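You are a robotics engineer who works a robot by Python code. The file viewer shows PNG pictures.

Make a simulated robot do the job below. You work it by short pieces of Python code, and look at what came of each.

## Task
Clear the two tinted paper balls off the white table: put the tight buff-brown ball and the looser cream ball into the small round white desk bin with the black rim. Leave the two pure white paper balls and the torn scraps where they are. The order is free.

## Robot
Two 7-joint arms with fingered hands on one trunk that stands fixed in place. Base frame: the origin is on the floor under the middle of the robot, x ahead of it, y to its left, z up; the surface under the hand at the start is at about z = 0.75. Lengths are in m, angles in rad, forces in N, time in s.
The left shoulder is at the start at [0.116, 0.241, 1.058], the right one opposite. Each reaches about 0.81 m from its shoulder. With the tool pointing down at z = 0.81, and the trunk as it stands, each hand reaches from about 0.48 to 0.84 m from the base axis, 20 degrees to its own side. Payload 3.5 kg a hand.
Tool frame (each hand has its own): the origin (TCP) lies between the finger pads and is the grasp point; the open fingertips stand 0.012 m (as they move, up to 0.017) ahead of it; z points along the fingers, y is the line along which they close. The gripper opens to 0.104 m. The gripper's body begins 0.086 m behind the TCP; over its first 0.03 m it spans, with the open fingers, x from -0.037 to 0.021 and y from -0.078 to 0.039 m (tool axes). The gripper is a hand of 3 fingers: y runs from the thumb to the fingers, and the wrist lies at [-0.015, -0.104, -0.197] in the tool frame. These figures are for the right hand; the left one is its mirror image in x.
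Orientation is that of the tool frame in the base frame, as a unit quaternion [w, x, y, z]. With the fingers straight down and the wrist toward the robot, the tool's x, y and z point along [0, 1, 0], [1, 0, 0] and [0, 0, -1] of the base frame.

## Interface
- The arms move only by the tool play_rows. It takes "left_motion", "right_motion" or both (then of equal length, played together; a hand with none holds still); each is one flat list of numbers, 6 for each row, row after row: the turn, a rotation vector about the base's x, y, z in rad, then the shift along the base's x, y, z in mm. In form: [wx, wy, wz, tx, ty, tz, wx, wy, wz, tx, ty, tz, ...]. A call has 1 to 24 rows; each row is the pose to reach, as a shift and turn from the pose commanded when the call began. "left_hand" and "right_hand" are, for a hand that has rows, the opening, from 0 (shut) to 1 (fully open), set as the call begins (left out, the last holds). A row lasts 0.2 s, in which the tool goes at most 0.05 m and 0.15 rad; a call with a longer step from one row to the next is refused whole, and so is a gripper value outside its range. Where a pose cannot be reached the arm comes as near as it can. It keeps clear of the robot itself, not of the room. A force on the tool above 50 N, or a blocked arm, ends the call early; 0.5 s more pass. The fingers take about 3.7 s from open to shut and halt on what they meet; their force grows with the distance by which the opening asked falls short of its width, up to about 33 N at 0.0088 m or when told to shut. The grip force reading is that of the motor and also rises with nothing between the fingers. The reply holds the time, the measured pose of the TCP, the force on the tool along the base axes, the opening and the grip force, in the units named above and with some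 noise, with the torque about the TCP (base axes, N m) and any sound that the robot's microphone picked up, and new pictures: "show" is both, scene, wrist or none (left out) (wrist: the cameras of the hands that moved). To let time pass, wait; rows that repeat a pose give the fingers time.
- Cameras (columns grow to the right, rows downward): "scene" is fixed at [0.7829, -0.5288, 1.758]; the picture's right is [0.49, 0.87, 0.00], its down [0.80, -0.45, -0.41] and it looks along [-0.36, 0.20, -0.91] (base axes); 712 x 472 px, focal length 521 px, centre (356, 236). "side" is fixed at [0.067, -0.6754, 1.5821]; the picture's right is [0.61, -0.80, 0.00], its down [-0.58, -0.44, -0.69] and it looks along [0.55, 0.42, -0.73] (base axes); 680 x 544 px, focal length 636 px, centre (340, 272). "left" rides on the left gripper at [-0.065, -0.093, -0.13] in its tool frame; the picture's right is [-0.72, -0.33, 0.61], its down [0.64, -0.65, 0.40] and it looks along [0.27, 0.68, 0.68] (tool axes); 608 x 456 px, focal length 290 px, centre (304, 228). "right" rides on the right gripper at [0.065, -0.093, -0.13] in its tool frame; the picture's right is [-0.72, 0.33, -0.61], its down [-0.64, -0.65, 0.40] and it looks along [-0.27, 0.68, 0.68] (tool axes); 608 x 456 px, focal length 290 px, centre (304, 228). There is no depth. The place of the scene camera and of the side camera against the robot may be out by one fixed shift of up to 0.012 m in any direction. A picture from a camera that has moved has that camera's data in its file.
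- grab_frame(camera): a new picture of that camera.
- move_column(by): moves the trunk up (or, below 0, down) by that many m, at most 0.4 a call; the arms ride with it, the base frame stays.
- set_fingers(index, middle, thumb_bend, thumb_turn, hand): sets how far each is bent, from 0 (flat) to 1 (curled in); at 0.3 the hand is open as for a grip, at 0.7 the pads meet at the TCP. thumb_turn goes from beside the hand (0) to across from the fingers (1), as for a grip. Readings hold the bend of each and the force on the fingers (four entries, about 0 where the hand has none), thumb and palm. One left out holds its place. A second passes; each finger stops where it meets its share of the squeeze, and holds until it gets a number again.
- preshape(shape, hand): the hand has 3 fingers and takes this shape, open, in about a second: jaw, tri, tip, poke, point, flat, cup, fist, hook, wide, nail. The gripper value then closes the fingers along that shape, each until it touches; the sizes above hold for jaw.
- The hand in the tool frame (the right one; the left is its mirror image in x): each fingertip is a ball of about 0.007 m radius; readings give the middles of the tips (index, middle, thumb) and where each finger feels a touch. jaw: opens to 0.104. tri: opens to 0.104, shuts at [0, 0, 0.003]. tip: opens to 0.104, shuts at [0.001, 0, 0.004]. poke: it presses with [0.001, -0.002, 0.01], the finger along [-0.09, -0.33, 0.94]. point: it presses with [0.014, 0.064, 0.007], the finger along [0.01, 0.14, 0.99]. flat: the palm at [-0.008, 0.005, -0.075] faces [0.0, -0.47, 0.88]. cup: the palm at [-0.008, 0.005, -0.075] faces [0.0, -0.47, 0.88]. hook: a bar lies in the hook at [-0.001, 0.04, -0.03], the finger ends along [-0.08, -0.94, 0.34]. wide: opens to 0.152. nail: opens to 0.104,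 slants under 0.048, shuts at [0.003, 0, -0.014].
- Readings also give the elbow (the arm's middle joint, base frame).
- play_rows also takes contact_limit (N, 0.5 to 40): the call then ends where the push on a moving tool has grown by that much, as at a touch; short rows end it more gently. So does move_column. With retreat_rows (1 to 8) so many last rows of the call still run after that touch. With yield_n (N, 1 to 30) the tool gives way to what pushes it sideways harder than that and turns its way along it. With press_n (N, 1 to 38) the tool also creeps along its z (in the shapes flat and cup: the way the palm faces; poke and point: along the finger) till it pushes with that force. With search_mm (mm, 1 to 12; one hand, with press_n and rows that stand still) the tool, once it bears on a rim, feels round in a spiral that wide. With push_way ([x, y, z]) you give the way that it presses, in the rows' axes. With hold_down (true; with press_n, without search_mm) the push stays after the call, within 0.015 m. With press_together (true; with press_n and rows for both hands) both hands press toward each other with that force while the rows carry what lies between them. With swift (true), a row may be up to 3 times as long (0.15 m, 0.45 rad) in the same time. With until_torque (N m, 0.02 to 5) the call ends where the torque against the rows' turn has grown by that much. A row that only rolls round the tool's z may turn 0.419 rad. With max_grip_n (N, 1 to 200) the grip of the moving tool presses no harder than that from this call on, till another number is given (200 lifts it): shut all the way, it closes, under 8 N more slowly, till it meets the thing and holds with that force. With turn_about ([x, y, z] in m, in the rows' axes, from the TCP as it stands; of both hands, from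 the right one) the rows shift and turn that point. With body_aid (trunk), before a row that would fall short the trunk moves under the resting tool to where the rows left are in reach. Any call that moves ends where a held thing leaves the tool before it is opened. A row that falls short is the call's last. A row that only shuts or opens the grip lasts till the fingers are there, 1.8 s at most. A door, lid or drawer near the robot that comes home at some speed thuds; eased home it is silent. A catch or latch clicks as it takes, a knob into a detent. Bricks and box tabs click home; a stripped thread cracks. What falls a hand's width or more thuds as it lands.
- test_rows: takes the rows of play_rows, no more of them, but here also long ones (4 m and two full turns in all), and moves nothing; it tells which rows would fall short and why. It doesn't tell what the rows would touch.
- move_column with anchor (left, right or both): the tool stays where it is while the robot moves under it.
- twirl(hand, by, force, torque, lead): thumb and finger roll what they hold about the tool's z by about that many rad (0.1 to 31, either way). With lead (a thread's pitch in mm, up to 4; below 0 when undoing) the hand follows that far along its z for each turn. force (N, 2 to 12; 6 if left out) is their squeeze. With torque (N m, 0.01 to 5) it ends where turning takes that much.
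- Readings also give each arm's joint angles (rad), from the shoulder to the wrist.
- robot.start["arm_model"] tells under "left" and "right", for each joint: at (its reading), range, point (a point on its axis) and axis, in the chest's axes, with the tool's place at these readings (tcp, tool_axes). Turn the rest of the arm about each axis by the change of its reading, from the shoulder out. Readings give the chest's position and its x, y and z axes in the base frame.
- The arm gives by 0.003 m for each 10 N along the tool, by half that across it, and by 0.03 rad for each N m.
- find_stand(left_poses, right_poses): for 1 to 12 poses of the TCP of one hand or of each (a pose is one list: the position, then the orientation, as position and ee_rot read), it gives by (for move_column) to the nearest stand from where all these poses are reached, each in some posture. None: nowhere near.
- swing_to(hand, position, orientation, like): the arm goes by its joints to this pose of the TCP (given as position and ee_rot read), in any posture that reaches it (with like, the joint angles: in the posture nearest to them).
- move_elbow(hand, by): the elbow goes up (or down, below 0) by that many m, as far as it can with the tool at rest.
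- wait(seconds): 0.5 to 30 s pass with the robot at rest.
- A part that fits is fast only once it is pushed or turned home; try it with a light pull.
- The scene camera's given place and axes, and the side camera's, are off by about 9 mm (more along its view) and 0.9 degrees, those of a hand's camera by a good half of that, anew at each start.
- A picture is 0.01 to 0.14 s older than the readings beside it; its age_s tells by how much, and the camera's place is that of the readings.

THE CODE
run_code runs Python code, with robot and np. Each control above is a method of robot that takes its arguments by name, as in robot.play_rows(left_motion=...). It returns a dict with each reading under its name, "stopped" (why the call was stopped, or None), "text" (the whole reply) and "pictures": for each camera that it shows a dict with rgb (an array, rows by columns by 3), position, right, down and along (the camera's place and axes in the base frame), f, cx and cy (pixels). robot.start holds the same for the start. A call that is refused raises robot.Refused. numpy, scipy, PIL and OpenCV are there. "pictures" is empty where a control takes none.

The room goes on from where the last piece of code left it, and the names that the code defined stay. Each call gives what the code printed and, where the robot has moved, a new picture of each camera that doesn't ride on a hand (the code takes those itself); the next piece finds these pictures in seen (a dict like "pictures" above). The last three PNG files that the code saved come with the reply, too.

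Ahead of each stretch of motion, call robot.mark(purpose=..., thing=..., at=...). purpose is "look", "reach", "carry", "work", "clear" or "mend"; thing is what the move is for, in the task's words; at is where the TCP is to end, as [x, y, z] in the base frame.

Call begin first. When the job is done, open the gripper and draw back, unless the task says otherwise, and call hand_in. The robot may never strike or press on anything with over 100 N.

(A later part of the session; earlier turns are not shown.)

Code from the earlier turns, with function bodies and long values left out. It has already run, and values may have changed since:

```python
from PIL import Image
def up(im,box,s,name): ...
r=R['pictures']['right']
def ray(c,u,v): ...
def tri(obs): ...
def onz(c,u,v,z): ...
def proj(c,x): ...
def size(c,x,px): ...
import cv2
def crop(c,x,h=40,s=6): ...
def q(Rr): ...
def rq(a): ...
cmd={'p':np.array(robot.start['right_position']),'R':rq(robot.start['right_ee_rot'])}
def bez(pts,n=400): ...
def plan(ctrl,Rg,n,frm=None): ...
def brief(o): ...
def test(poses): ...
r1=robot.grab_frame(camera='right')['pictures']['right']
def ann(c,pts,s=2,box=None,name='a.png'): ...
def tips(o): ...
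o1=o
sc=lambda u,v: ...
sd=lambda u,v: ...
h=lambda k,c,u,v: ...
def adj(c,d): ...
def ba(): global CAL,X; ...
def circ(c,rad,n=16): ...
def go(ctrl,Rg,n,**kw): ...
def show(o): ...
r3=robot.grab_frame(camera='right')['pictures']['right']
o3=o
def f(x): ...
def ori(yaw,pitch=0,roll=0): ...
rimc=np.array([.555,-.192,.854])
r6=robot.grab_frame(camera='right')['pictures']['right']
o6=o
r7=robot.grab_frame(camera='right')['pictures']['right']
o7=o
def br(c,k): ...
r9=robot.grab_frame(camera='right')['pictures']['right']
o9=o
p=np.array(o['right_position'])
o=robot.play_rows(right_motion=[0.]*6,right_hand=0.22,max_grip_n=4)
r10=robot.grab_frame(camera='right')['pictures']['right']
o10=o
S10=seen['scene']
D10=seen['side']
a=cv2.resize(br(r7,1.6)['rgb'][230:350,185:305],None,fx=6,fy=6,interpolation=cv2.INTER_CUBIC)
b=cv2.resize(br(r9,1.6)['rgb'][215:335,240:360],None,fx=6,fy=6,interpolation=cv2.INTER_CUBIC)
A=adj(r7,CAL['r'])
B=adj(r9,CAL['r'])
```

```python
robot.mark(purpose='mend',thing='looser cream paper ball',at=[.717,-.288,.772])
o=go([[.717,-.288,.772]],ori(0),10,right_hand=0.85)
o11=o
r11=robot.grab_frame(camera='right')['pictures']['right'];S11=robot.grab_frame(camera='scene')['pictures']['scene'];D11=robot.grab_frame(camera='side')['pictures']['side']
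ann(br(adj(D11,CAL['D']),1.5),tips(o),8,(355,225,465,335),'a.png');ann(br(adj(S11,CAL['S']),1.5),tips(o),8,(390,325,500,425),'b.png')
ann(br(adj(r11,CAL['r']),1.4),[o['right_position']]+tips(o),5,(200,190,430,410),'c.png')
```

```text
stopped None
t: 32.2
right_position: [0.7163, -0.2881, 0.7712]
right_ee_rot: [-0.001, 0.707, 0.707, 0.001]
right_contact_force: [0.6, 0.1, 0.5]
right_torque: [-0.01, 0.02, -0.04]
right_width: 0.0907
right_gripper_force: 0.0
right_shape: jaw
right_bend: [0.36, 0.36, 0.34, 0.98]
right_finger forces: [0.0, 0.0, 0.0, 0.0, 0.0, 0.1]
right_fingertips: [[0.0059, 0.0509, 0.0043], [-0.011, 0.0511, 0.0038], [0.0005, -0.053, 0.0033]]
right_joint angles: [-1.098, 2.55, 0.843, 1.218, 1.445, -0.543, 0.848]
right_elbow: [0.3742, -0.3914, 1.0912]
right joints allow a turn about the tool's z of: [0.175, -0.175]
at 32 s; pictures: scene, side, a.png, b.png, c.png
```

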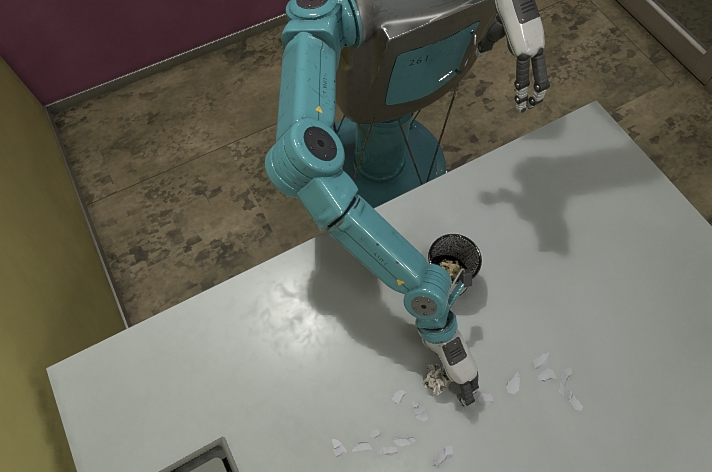

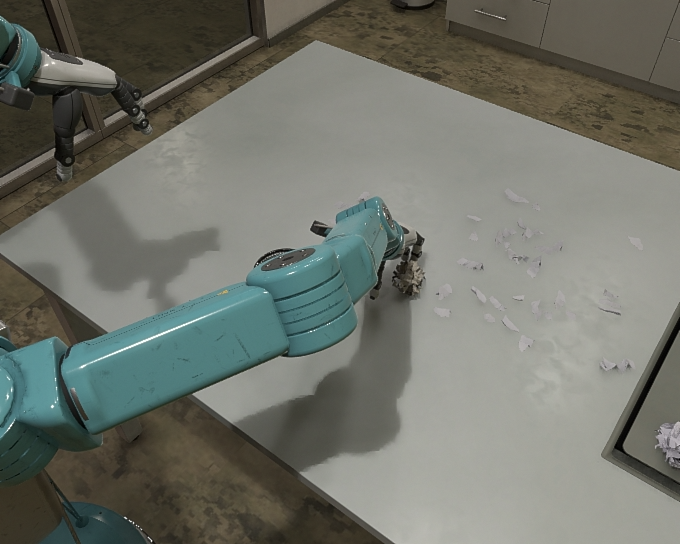

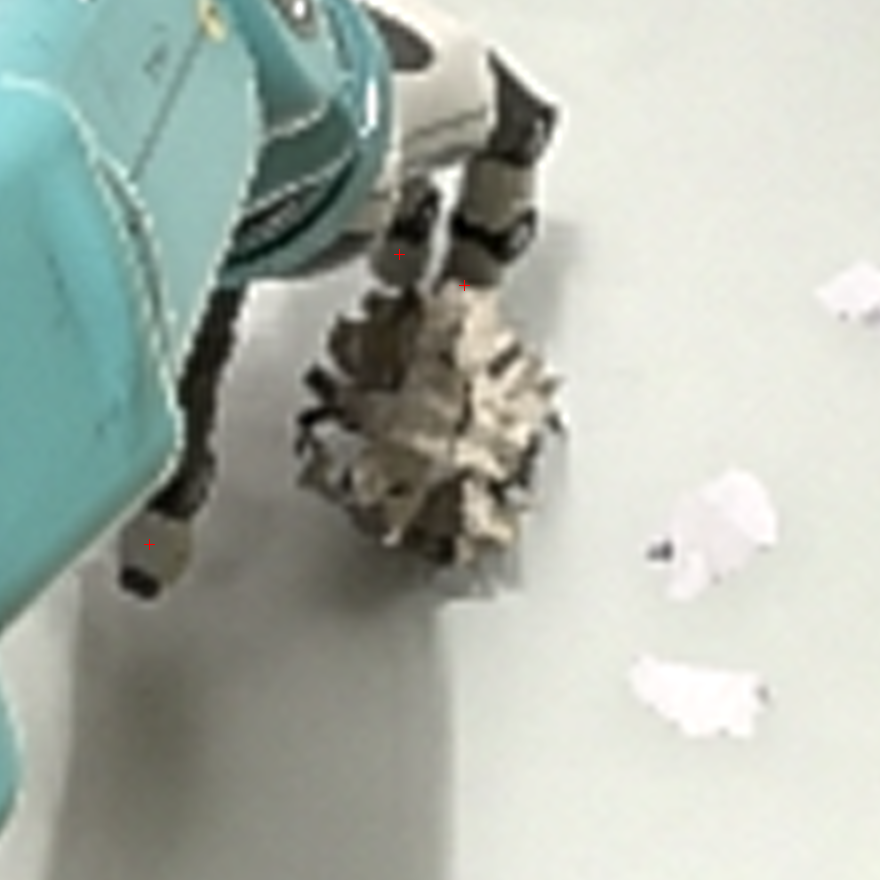

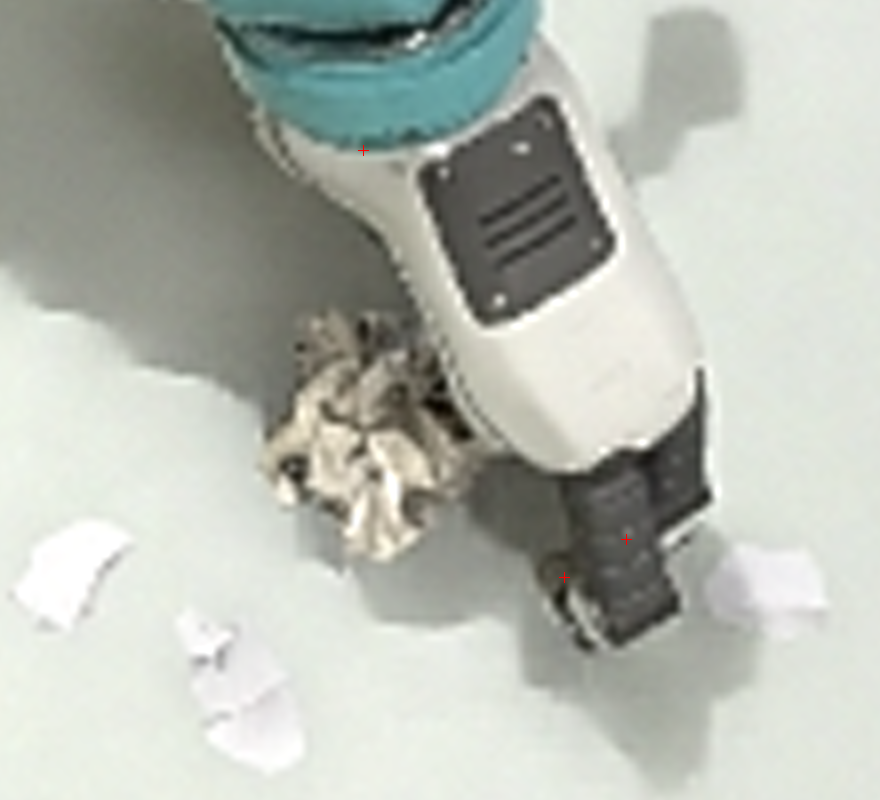

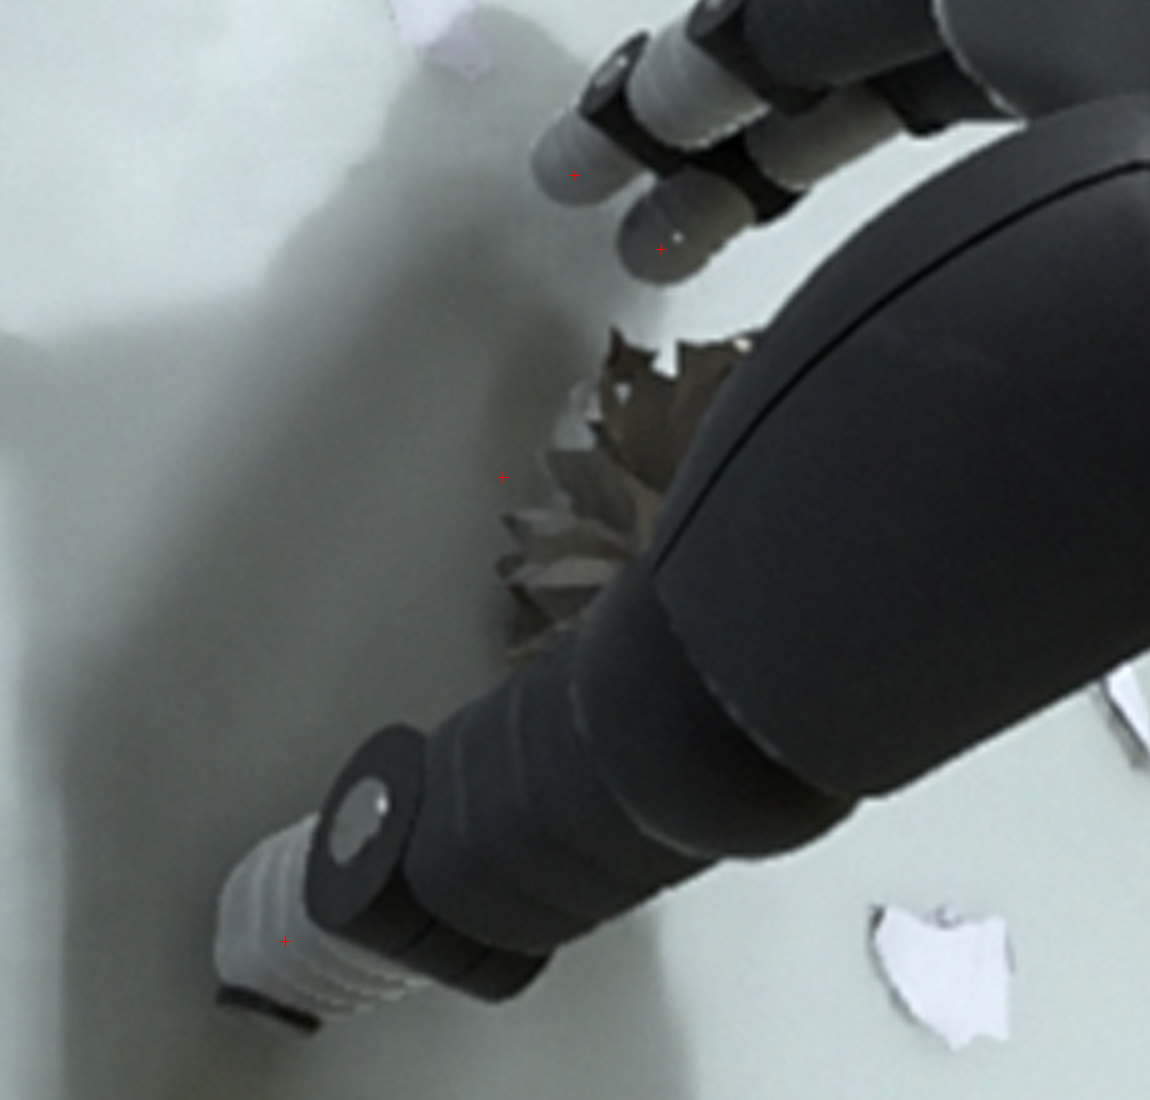

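```python
def cen(poly,off,s):
    M=cv2.moments(np.array(poly,np.float32));return off[0]+M['m10']/M['m00']/s,off[1]+M['m01']/M['m00']/s
pD=[(370,293),(420,285),(495,290),(530,350),(562,375),(567,430),(530,500),(515,550),(470,570),(430,562),(385,545),(300,482),(297,430),(308,372),(335,320)]
pS=[(300,320),(335,310),(400,318),(455,345),(490,440),(470,480),(420,545),(375,563),(345,550),(283,505),(262,465),(265,440)]
cD=cen(pD,(355,225),8);cS=cen(pS,(390,325),8)
AD=adj(D11,CAL['D']);AS=adj(S11,CAL['S']);AR=adj(r11,CAL['r'])
c3,e=tri([(AD,*cD),(AS,*cS)]);print(c3,e)
print(tri([(AD,*cD),(AS,*cS),(AR,200+735/5,190+575/5)]))
print('tip middle',tri([(AD,355+466/8,225+285/8),(AS,390+562/8,325+577/8)]),tips(o11)[1])
print('cam-derived tcp',r11['position']-rq(o11['right_ee_rot']).apply(rq(o9['right_ee_rot']).inv().apply(r9['position']-o9['right_position'])))
print('offs',[rq(oo['right_ee_rot']).inv().apply(rr['position']-oo['right_position']).round(4) for oo,rr in [(robot.start,r),(o1,r1),(o3,r3),(o6,r6),(o7,r7),(o9,r9),(o10,r10),(o11,r11)]])
print(np.array([onz(AS,390+u/8,325+v/8,c3[2])-c3 for u,v in pS]).round(3))
for a in [(0,0,0),(-15,0,0),(-25,0,0),(15,0,0),(30,0,0),(45,0,0),(60,0,0)]:
    print(a,test([([c3[0],c3[1],.772],ori(*a)),([c3[0],c3[1],.765],ori(*a))])[:120].split('\n')[0])
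```

```text
[ 0.71956475 -0.32151599  0.77848769] [np.float64(0.001), np.float64(0.001)]
(array([ 0.72100409, -0.32029721,  0.77681189]), [np.float64(0.0006), np.float64(0.0023), np.float64(0.002)])
tip middle (array([ 0.76701492, -0.29978314,  0.76843008]), [np.float64(0.0001), np.float64(0.0001)]) [ 0.7674     -0.29908921  0.7673689 ]
cam-derived tcp [ 0.7188     -0.28643171  0.77151919]
offs [array([ 0.0659, -0.0924, -0.1307]), array([ 0.0649, -0.0909, -0.1288]), array([ 0.0647, -0.0926, -0.1293]), array([ 0.0637, -0.0921, -0.1289]), array([ 0.0659, -0.0927, -0.1294]), array([ 0.0641, -0.0933, -0.1301]), array([ 0.0645, -0.0933, -0.1299]), array([ 0.0658, -0.0908, -0.1304])]
[[-0.029 -0.002  0.   ]
 [-0.027  0.006  0.   ]
 [-0.018  0.018  0.   ]
 [-0.007  0.026  0.   ]
 [ 0.015  0.021  0.   ]
 [ 0.02   0.013  0.   ]
 [ 0.026 -0.005  0.   ]
 [ 0.025 -0.016  0.   ]
 [ 0.019 -0.02   0.   ]
 [ 0.004 -0.027  0.   ]
 [-0.005 -0.027  0.   ]
 [-0.01  -0.024  0.   ]]
(0, 0, 0) every row is in reach
(-15, 0, 0) every row is in reach
(-25, 0, 0) every row is in reach
(15, 0, 0) every row is in reach
(30, 0, 0) every row is in reach
(45, 0, 0) right hand would fall short: row 1, 2 (row 1: joint 1, 2 at its end (1 is at the shoulder); short by 0.009 m and 0.192 r
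(60, 0, 0) right hand would fall short: row 1, 2 (row 1: joint 1, 2 at its end (1 is at the shoulder); short by 0.015 m and 0.436 r
at 32 s; pictures: scene, side
```

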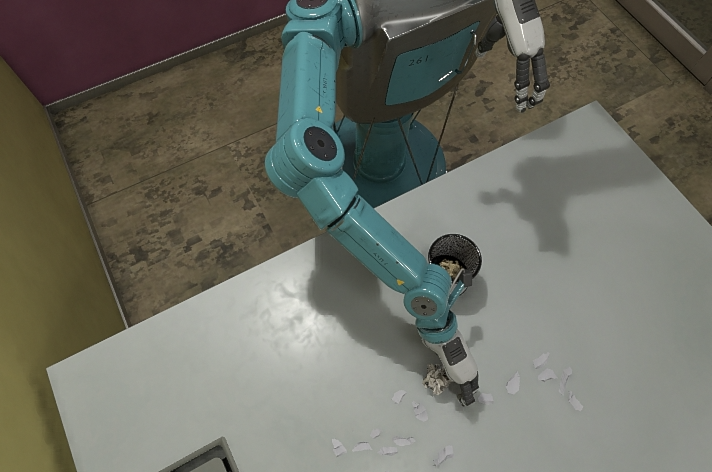

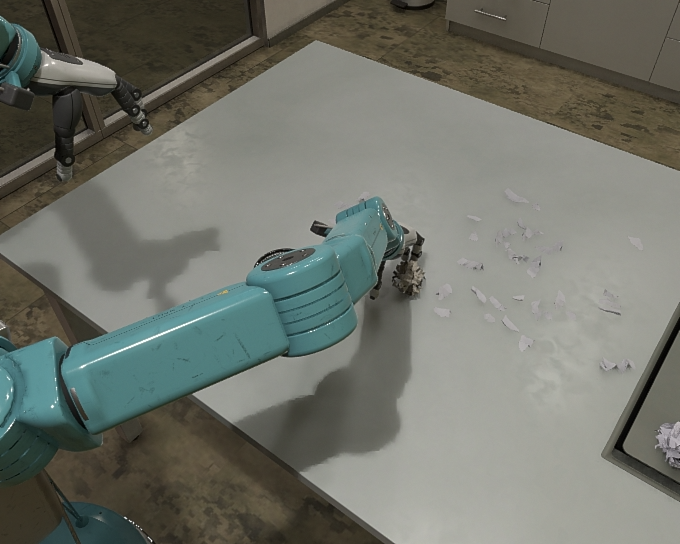

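```python
robot.mark(purpose='mend',thing='looser cream paper ball',at=[.720,-.323,.780])
o=go([[.720,-.323,.780]],ori(0),4)
def look3(o,name):
    rr=robot.grab_frame(camera='right')['pictures']['right'];ss=robot.grab_frame(camera='scene')['pictures']['scene'];dd=robot.grab_frame(camera='side')['pictures']['side']
    out=[]
    for c,k,hh in ((rr,'r',90),(dd,'D',36),(ss,'S',36)):
        cc=adj(c,CAL[k]);u,v=proj(cc,cmd['p']).round().astype(int);s=540/(2*hh)
        if k=='r':u,v=301,281
        im=cv2.resize(br(c,1.5)['rgb'][v-hh:v+hh,u-hh:u+hh],(540,540),interpolation=cv2.INTER_CUBIC)
        for x in [o['right_position']]+tips(o):
            a=(proj(cc,x)-[u-hh,v-hh])*s;cv2.drawMarker(im,(int(a[0]),int(a[1])),(255,0,0),cv2.MARKER_CROSS,10,1)
        out.append(im)
    im=np.hstack(out);Image.fromarray(im).save(name);return im
look3(o,'a.png')
o=robot.play_rows(right_motion=[0.]*6,right_hand=0.62,max_grip_n=3); show(o)
look3(o,'b.png');
```

```text
stopped None
t: 33.3
right_position: [0.7214, -0.3233, 0.7813]
right_ee_rot: [-0.001, 0.708, 0.707, 0.002]
right_contact_force: [0.2, 0.9, 0.5]
right_torque: [-0.04, 0.01, 0.0]
right_width: 0.0907
right_gripper_force: 0.0
right_shape: jaw
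right_bend: [0.36, 0.36, 0.34, 0.98]
right_finger forces: [0.0, 0.0, 0.0, 0.1, 0.0, 0.1]
right_fingertips: [[0.0059, 0.0509, 0.0043], [-0.011, 0.0511, 0.0038], [0.0005, -0.053, 0.0033]]
right_joint angles: [-1.101, 2.492, 0.873, 1.166, 1.555, -0.548, 0.665]
right_elbow: [0.3658, -0.4043, 1.0903]
right joints allow a turn about the tool's z of: [0.524, 0.0]
stopped None
t: 35.1
right_position: [0.7213, -0.323, 0.7811]
right_ee_rot: [-0.001, 0.707, 0.707, 0.001]
right_contact_force: [-0.4, -0.2, 0.0]
right_mean force: [0.12, -0.08, 0.01]
right_torque: [-0.02, 0.02, 0.0]
right_width: 0.0631
right_gripper_force: 0.1
right_shape: jaw
right_bend: [0.47, 0.46, 0.45, 0.99]
right_finger forces: [0.0, 0.0, 0.0, 0.0, 0.0, 0.1]
right_fingertips: [[0.0058, 0.0363, 0.0035], [-0.0111, 0.038, 0.0039], [0.0002, -0.0409, 0.0018]]
right_joint angles: [-1.101, 2.494, 0.871, 1.166, 1.553, -0.548, 0.667]
right_elbow: [0.3696, -0.4026, 1.0904]
right joints allow a turn about the tool's z of: [0.524, 0.0]
at 35 s; pictures: scene, side, a.png, b.png
```

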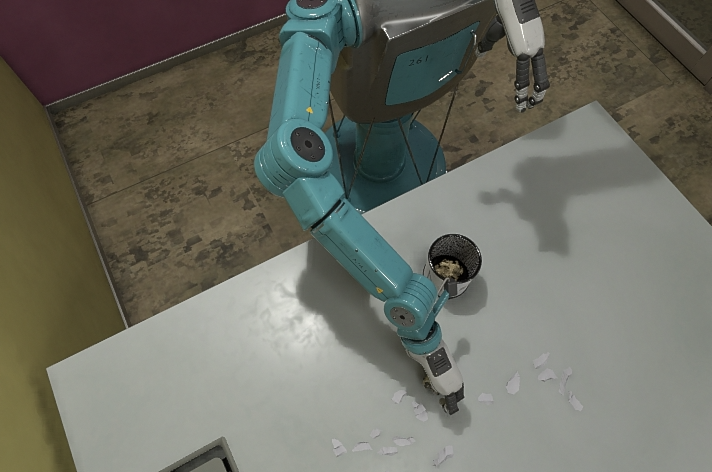

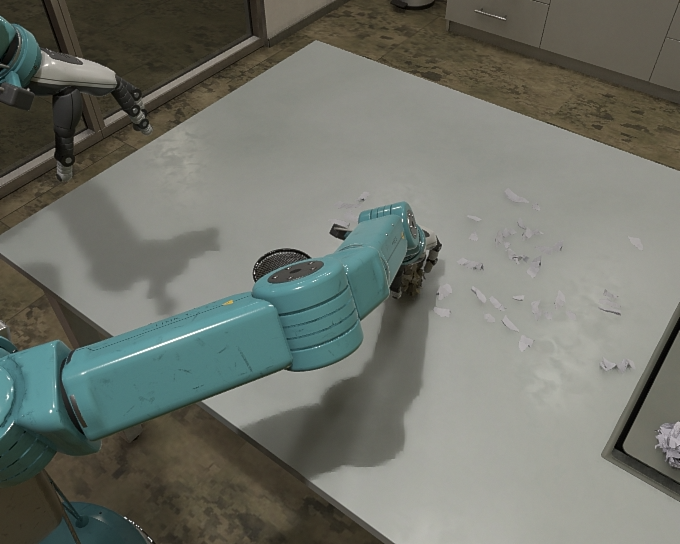

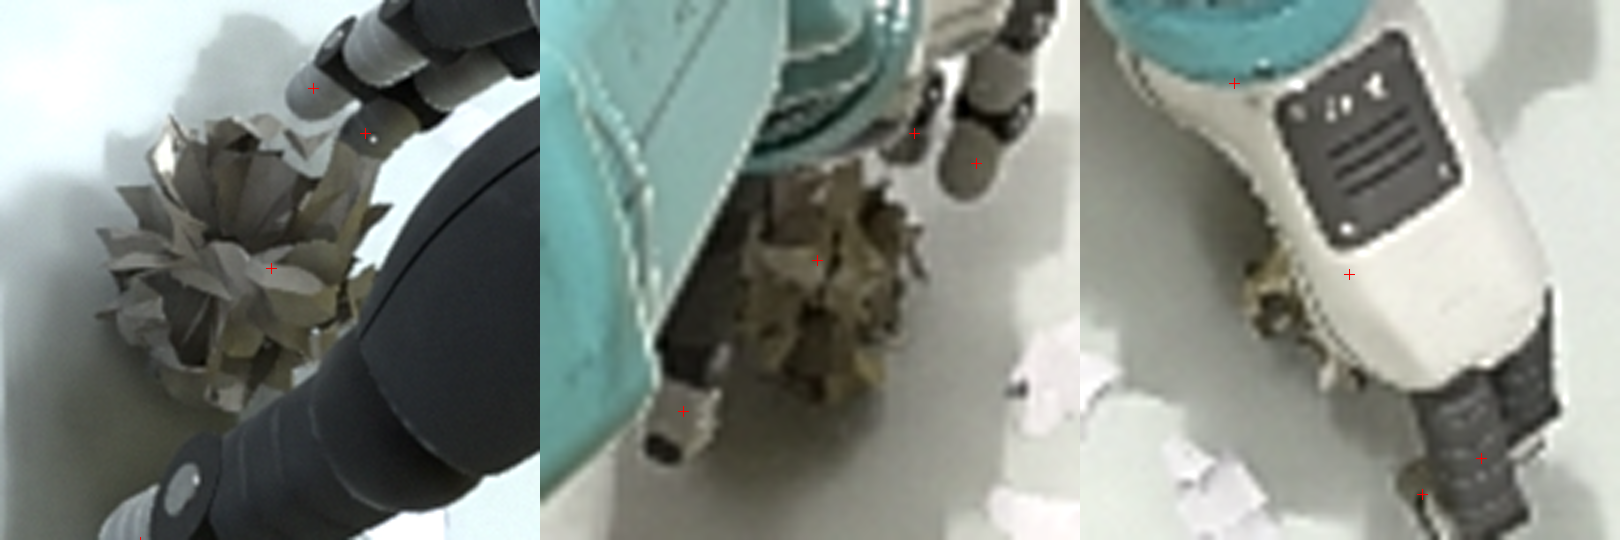

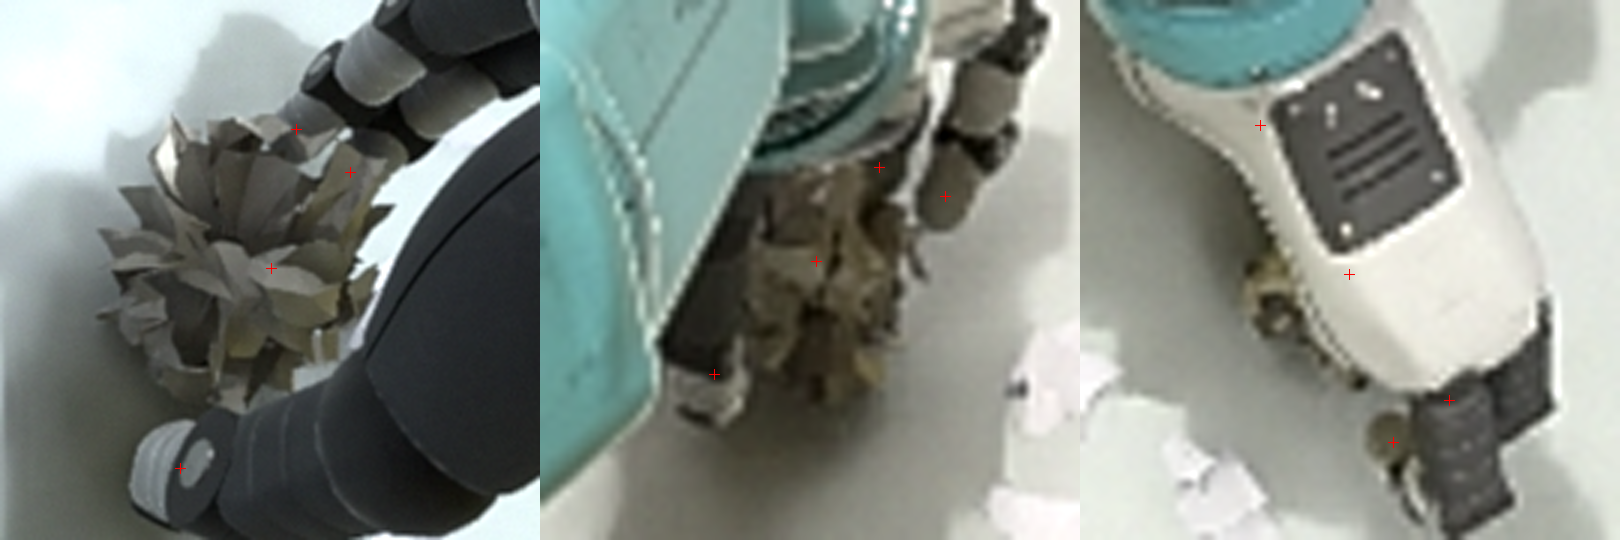

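```python
ims=[]
for g in (0.55,0.50):
    o=robot.play_rows(right_motion=[0.]*6,right_hand=g,max_grip_n=3)
    print(g,o['stopped'],o['right_width'],o['right_gripper_force'],o['right_finger forces'],o['right_fingertips'],o.get('right_touch'))
    ims.append(look3(o,'a.png'))
    if o['right_finger forces'][4]>0.8: break
Image.fromarray(np.vstack(ims)).save('a.png')
```

```text
0.55 None 0.057 0.0 [0.0, 0.0, 0.0, 0.0, 0.0, 0.0] [[0.0056, 0.0358, 0.0041], [-0.0107, 0.0358, 0.0042], [-0.0004, -0.0361, 0.0026]] None
0.5 None 0.0519 0.1 [0.0, 0.0, 0.0, 0.0, 0.1, 0.1] [[0.0055, 0.0334, 0.0045], [-0.0108, 0.0336, 0.0041], [0.0003, -0.0335, 0.0032]] None
at 37 s; pictures: scene, side, a.png
```

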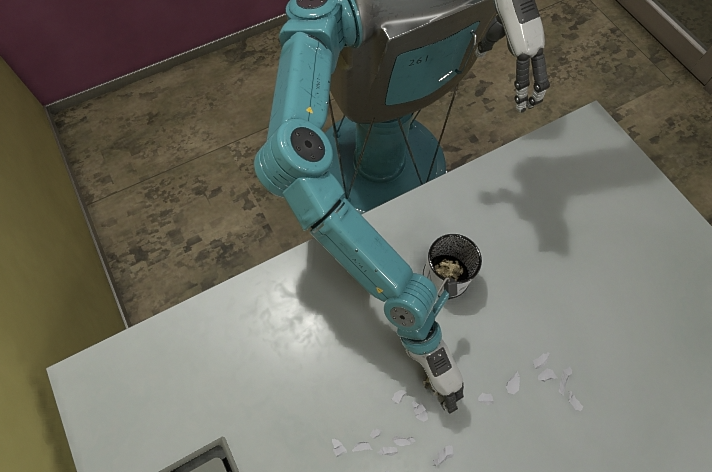

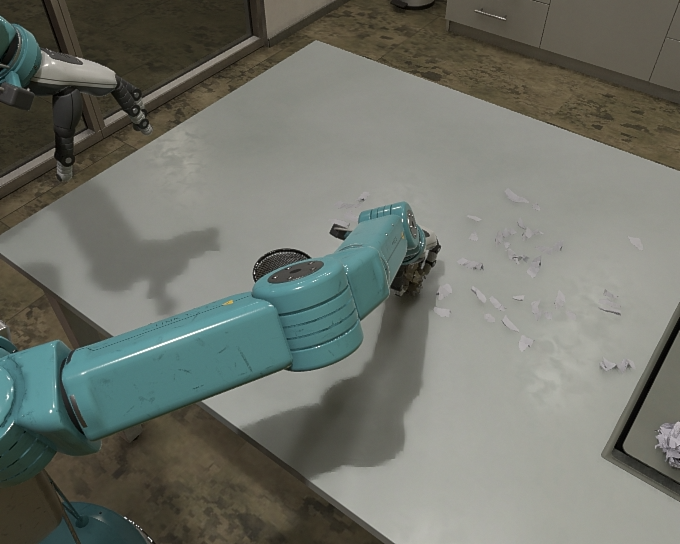

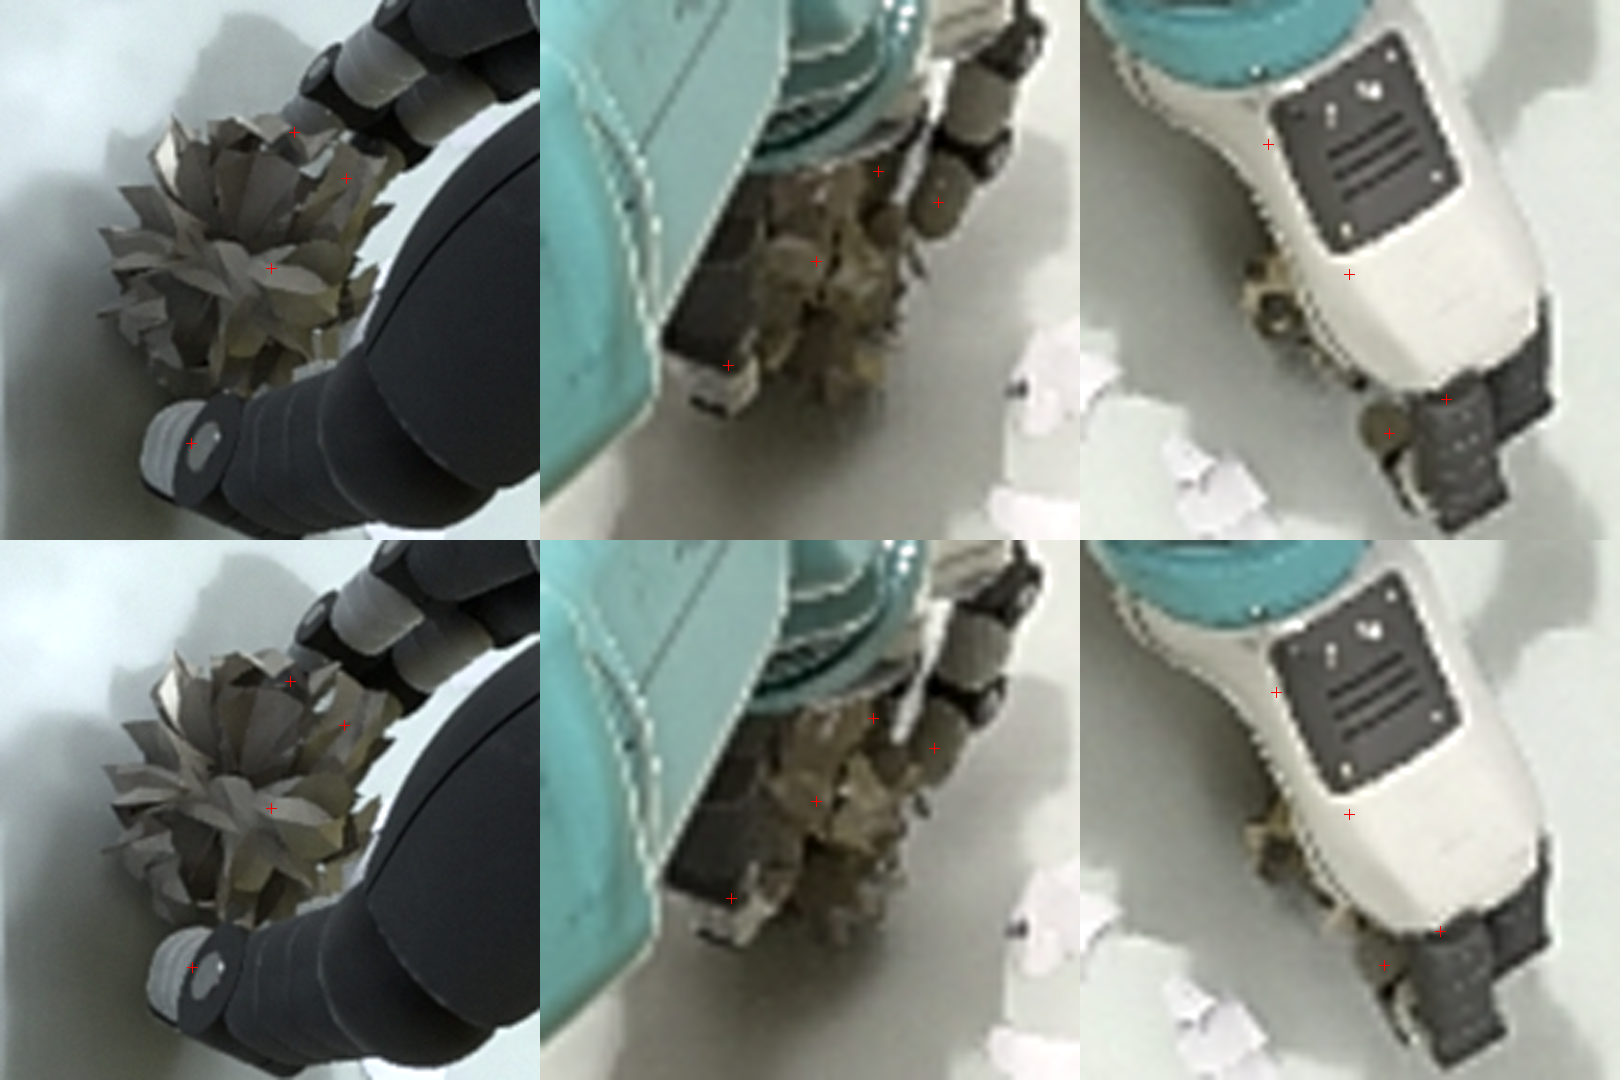

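```python
ims=[]
for g in (0.46,0.42):
    o=robot.play_rows(right_motion=[0.]*6,right_hand=g,max_grip_n=3)
    print(g,o['stopped'],o['right_width'],o['right_gripper_force'],o['right_finger forces'],o['right_fingertips'],o.get('right_touch'))
    ims.append(look3(o,'a.png'))
    if o['right_finger forces'][4]>1.2: break
Image.fromarray(np.vstack(ims)).save('a.png')
```

```text
0.46 None 0.0478 0.0 [0.1, 0.5, 0.1, 0.1, 0.5, 0.0] [[0.0059, 0.0304, 0.0039], [-0.0111, 0.0307, 0.0036], [0.0003, -0.0316, 0.0038]] [None, [-0.0101, 0.0246, 0.0033], [-0.0013, -0.0251, 0.002]]
0.42 None 0.045 3.2 [1.1, 1.6, 0.0, 0.0, 2.8, 0.0] [[0.0057, 0.0293, 0.0037], [-0.0116, 0.0306, 0.0044], [0.0003, -0.0311, 0.0032]] [[0.0054, 0.023, 0.0027], [-0.0097, 0.024, 0.0025], [-0.0007, -0.0251, 0.0021]]
at 39 s; pictures: scene, side, a.png
```

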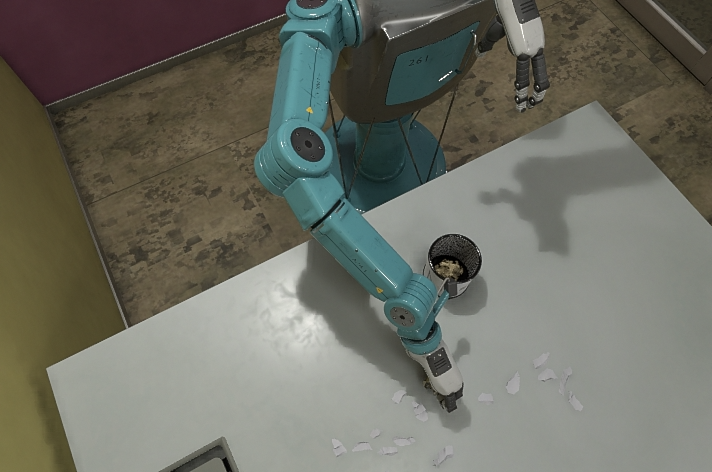

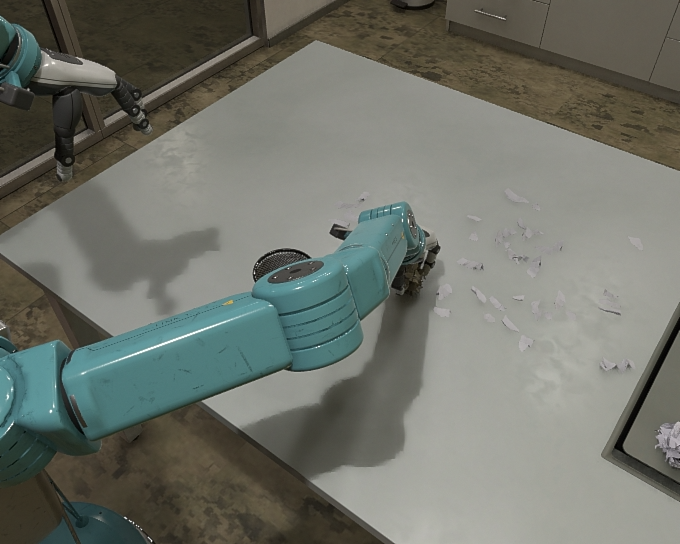

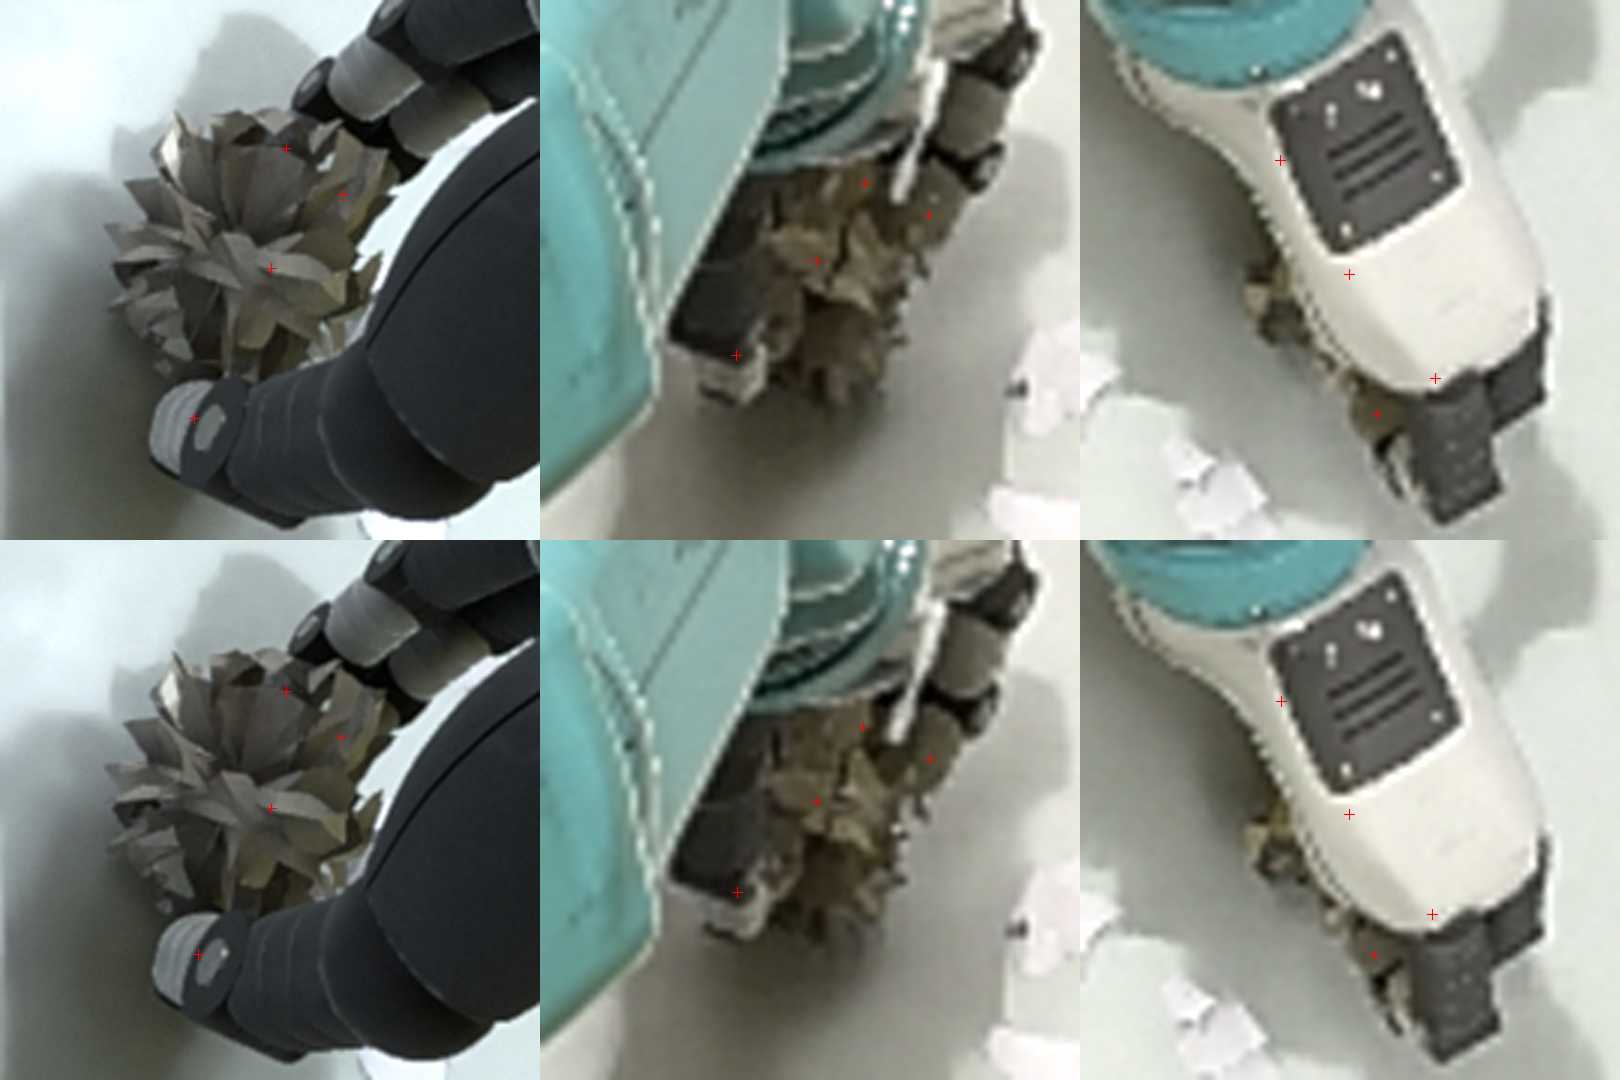

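```python
ctrl=[[.720,-.323,.92],[.62,-.245,.94],[.556,-.191,.96],[.556,-.191,.92],[.556,-.191,.871]]
rows,ps,st=plan(ctrl,ori(0),15);print(np.c_[ps,np.linalg.norm(ps[:,:2]-rimc[:2],axis=1)].round(3),st)
assert all(p[2]>.90 for p in ps if .015<np.linalg.norm(p[:2]-rimc[:2])<.10)
robot.mark(purpose='carry',thing='looser cream paper ball into the desk bin',at=[.556,-.191,.871])
o=go(ctrl,ori(0),15)
r12=robot.grab_frame(camera='right')['pictures']['right']
ann(br(adj(r12,CAL['r']),1.3),circ(rimc,.0465)+tips(o))
```

```text
[[ 0.72  -0.323  0.791  0.21 ]
 [ 0.718 -0.322  0.807  0.209]
 [ 0.715 -0.319  0.826  0.204]
 [ 0.708 -0.314  0.848  0.195]
 [ 0.697 -0.305  0.871  0.181]
 [ 0.681 -0.292  0.891  0.161]
 [ 0.662 -0.277  0.908  0.137]
 [ 0.641 -0.26   0.921  0.11 ]
 [ 0.619 -0.242  0.93   0.081]
 [ 0.597 -0.224  0.934  0.053]
 [ 0.576 -0.208  0.931  0.027]
 [ 0.562 -0.196  0.917  0.008]
 [ 0.557 -0.192  0.898  0.002]
 [ 0.556 -0.191  0.882  0.001]
 [ 0.556 -0.191  0.871  0.001]] 0.030107838670450568
stopped None
t: 42.1
right_position: [0.5557, -0.1923, 0.8694]
right_ee_rot: [-0.001, 0.707, 0.707, 0.001]
right_contact_force: [-0.5, -0.1, 0.0]
right_torque: [-0.02, 0.04, 0.0]
right_width: 0.0432
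right_gripper_force: 0.6
right_shape: jaw
right_bend: [0.54, 0.53, 0.53, 1.0]
right_finger forces: [0.3, 0.6, 0.0, 0.0, 1.0, 0.0]
right_fingertips: [[0.0061, 0.0275, 0.0042], [-0.0113, 0.029, 0.0041], [0.0003, -0.0311, 0.0032]]
right_touch: [-, [-0.0094, 0.023, 0.0031], [-0.001, -0.0247, 0.0017]]
right_joint angles: [-0.675, 2.407, 0.843, 2.108, 1.115, -0.958, 1.524]
right_elbow: [0.3205, -0.4295, 1.1796]
right joints allow a turn about the tool's z of: [0.873, -2.269]
at 42 s; pictures: scene, side, a.png
```

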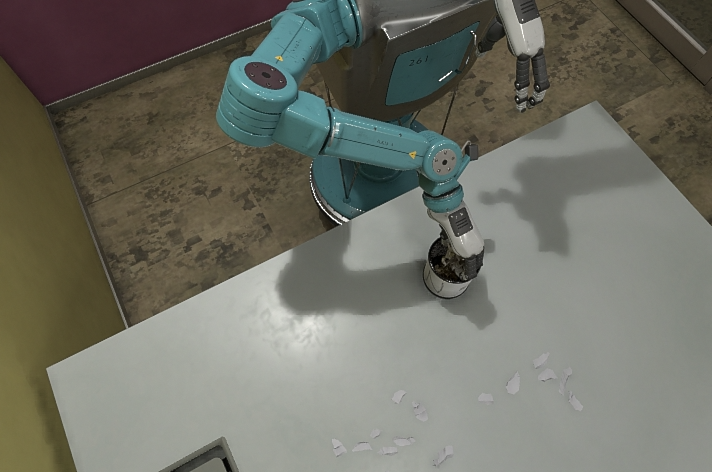

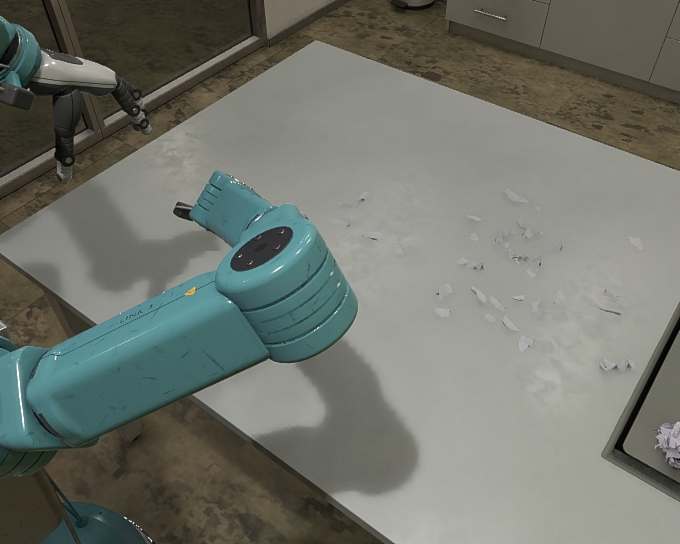

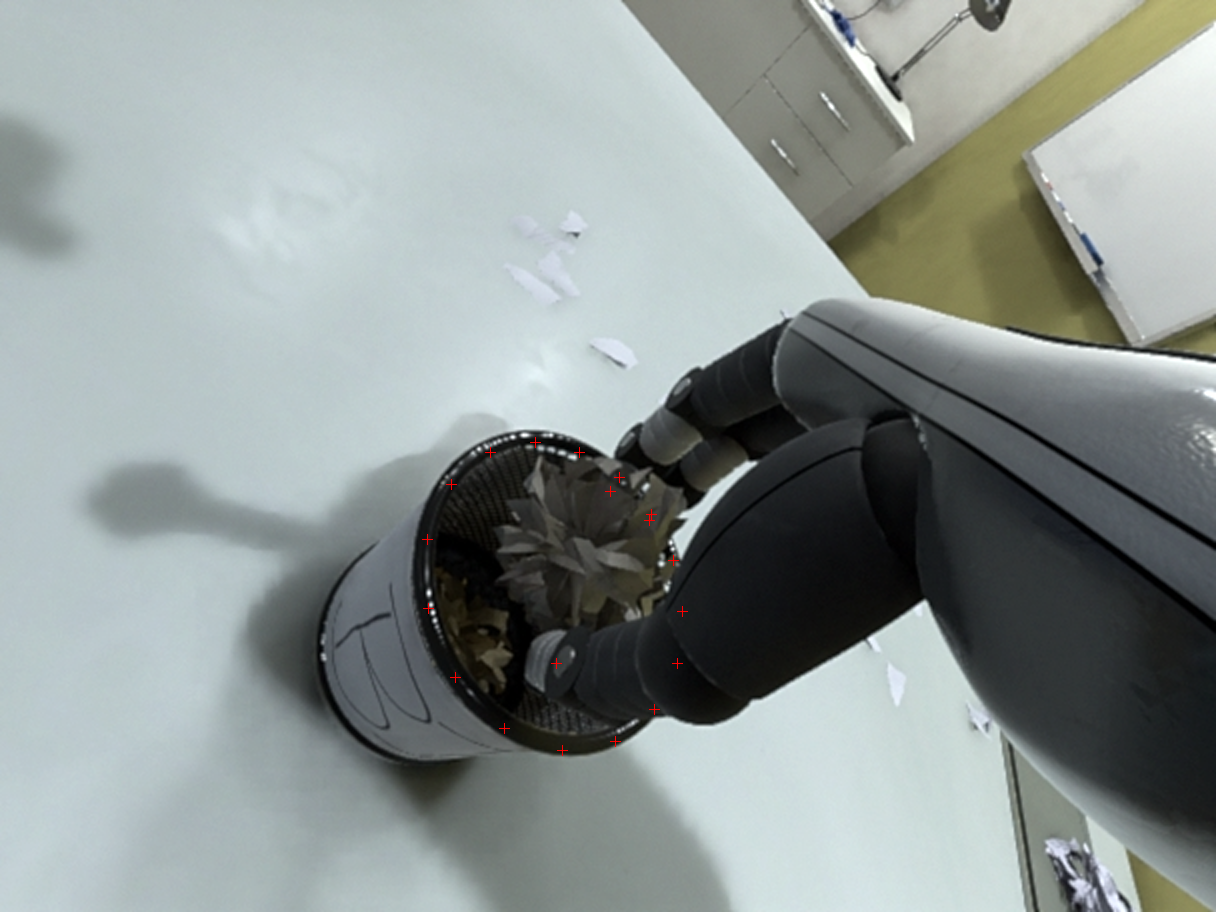

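```python
robot.mark(purpose='clear',thing='looser cream paper ball',at=[.556,-.191,.871])
o=robot.play_rows(right_motion=[0.]*6,right_hand=0.60); show(o)
r13=robot.grab_frame(camera='right')['pictures']['right']
ann(br(adj(r13,CAL['r']),1.3),[])
```

```text
stopped None
t: 43.3
right_position: [0.5559, -0.1924, 0.8697]
right_ee_rot: [-0.001, 0.707, 0.707, 0.001]
right_contact_force: [0.8, -0.6, 0.2]
right_mean force: [-0.29, 0.1, 0.28]
right_torque: [-0.01, 0.02, -0.02]
right_width: 0.062
right_gripper_force: 0.1
right_shape: jaw
right_bend: [0.47, 0.46, 0.46, 1.0]
right_finger forces: [0.0, 0.0, 0.0, 0.0, 0.1, 0.0]
right_fingertips: [[0.0065, 0.0384, 0.0038], [-0.0107, 0.0379, 0.0037], [-0.0008, -0.0392, 0.0031]]
right_joint angles: [-0.675, 2.405, 0.843, 2.107, 1.117, -0.958, 1.524]
right_elbow: [0.3205, -0.4295, 1.1796]
right joints allow a turn about the tool's z of: [0.873, -2.269]
at 43 s; pictures: scene, side, a.png
```

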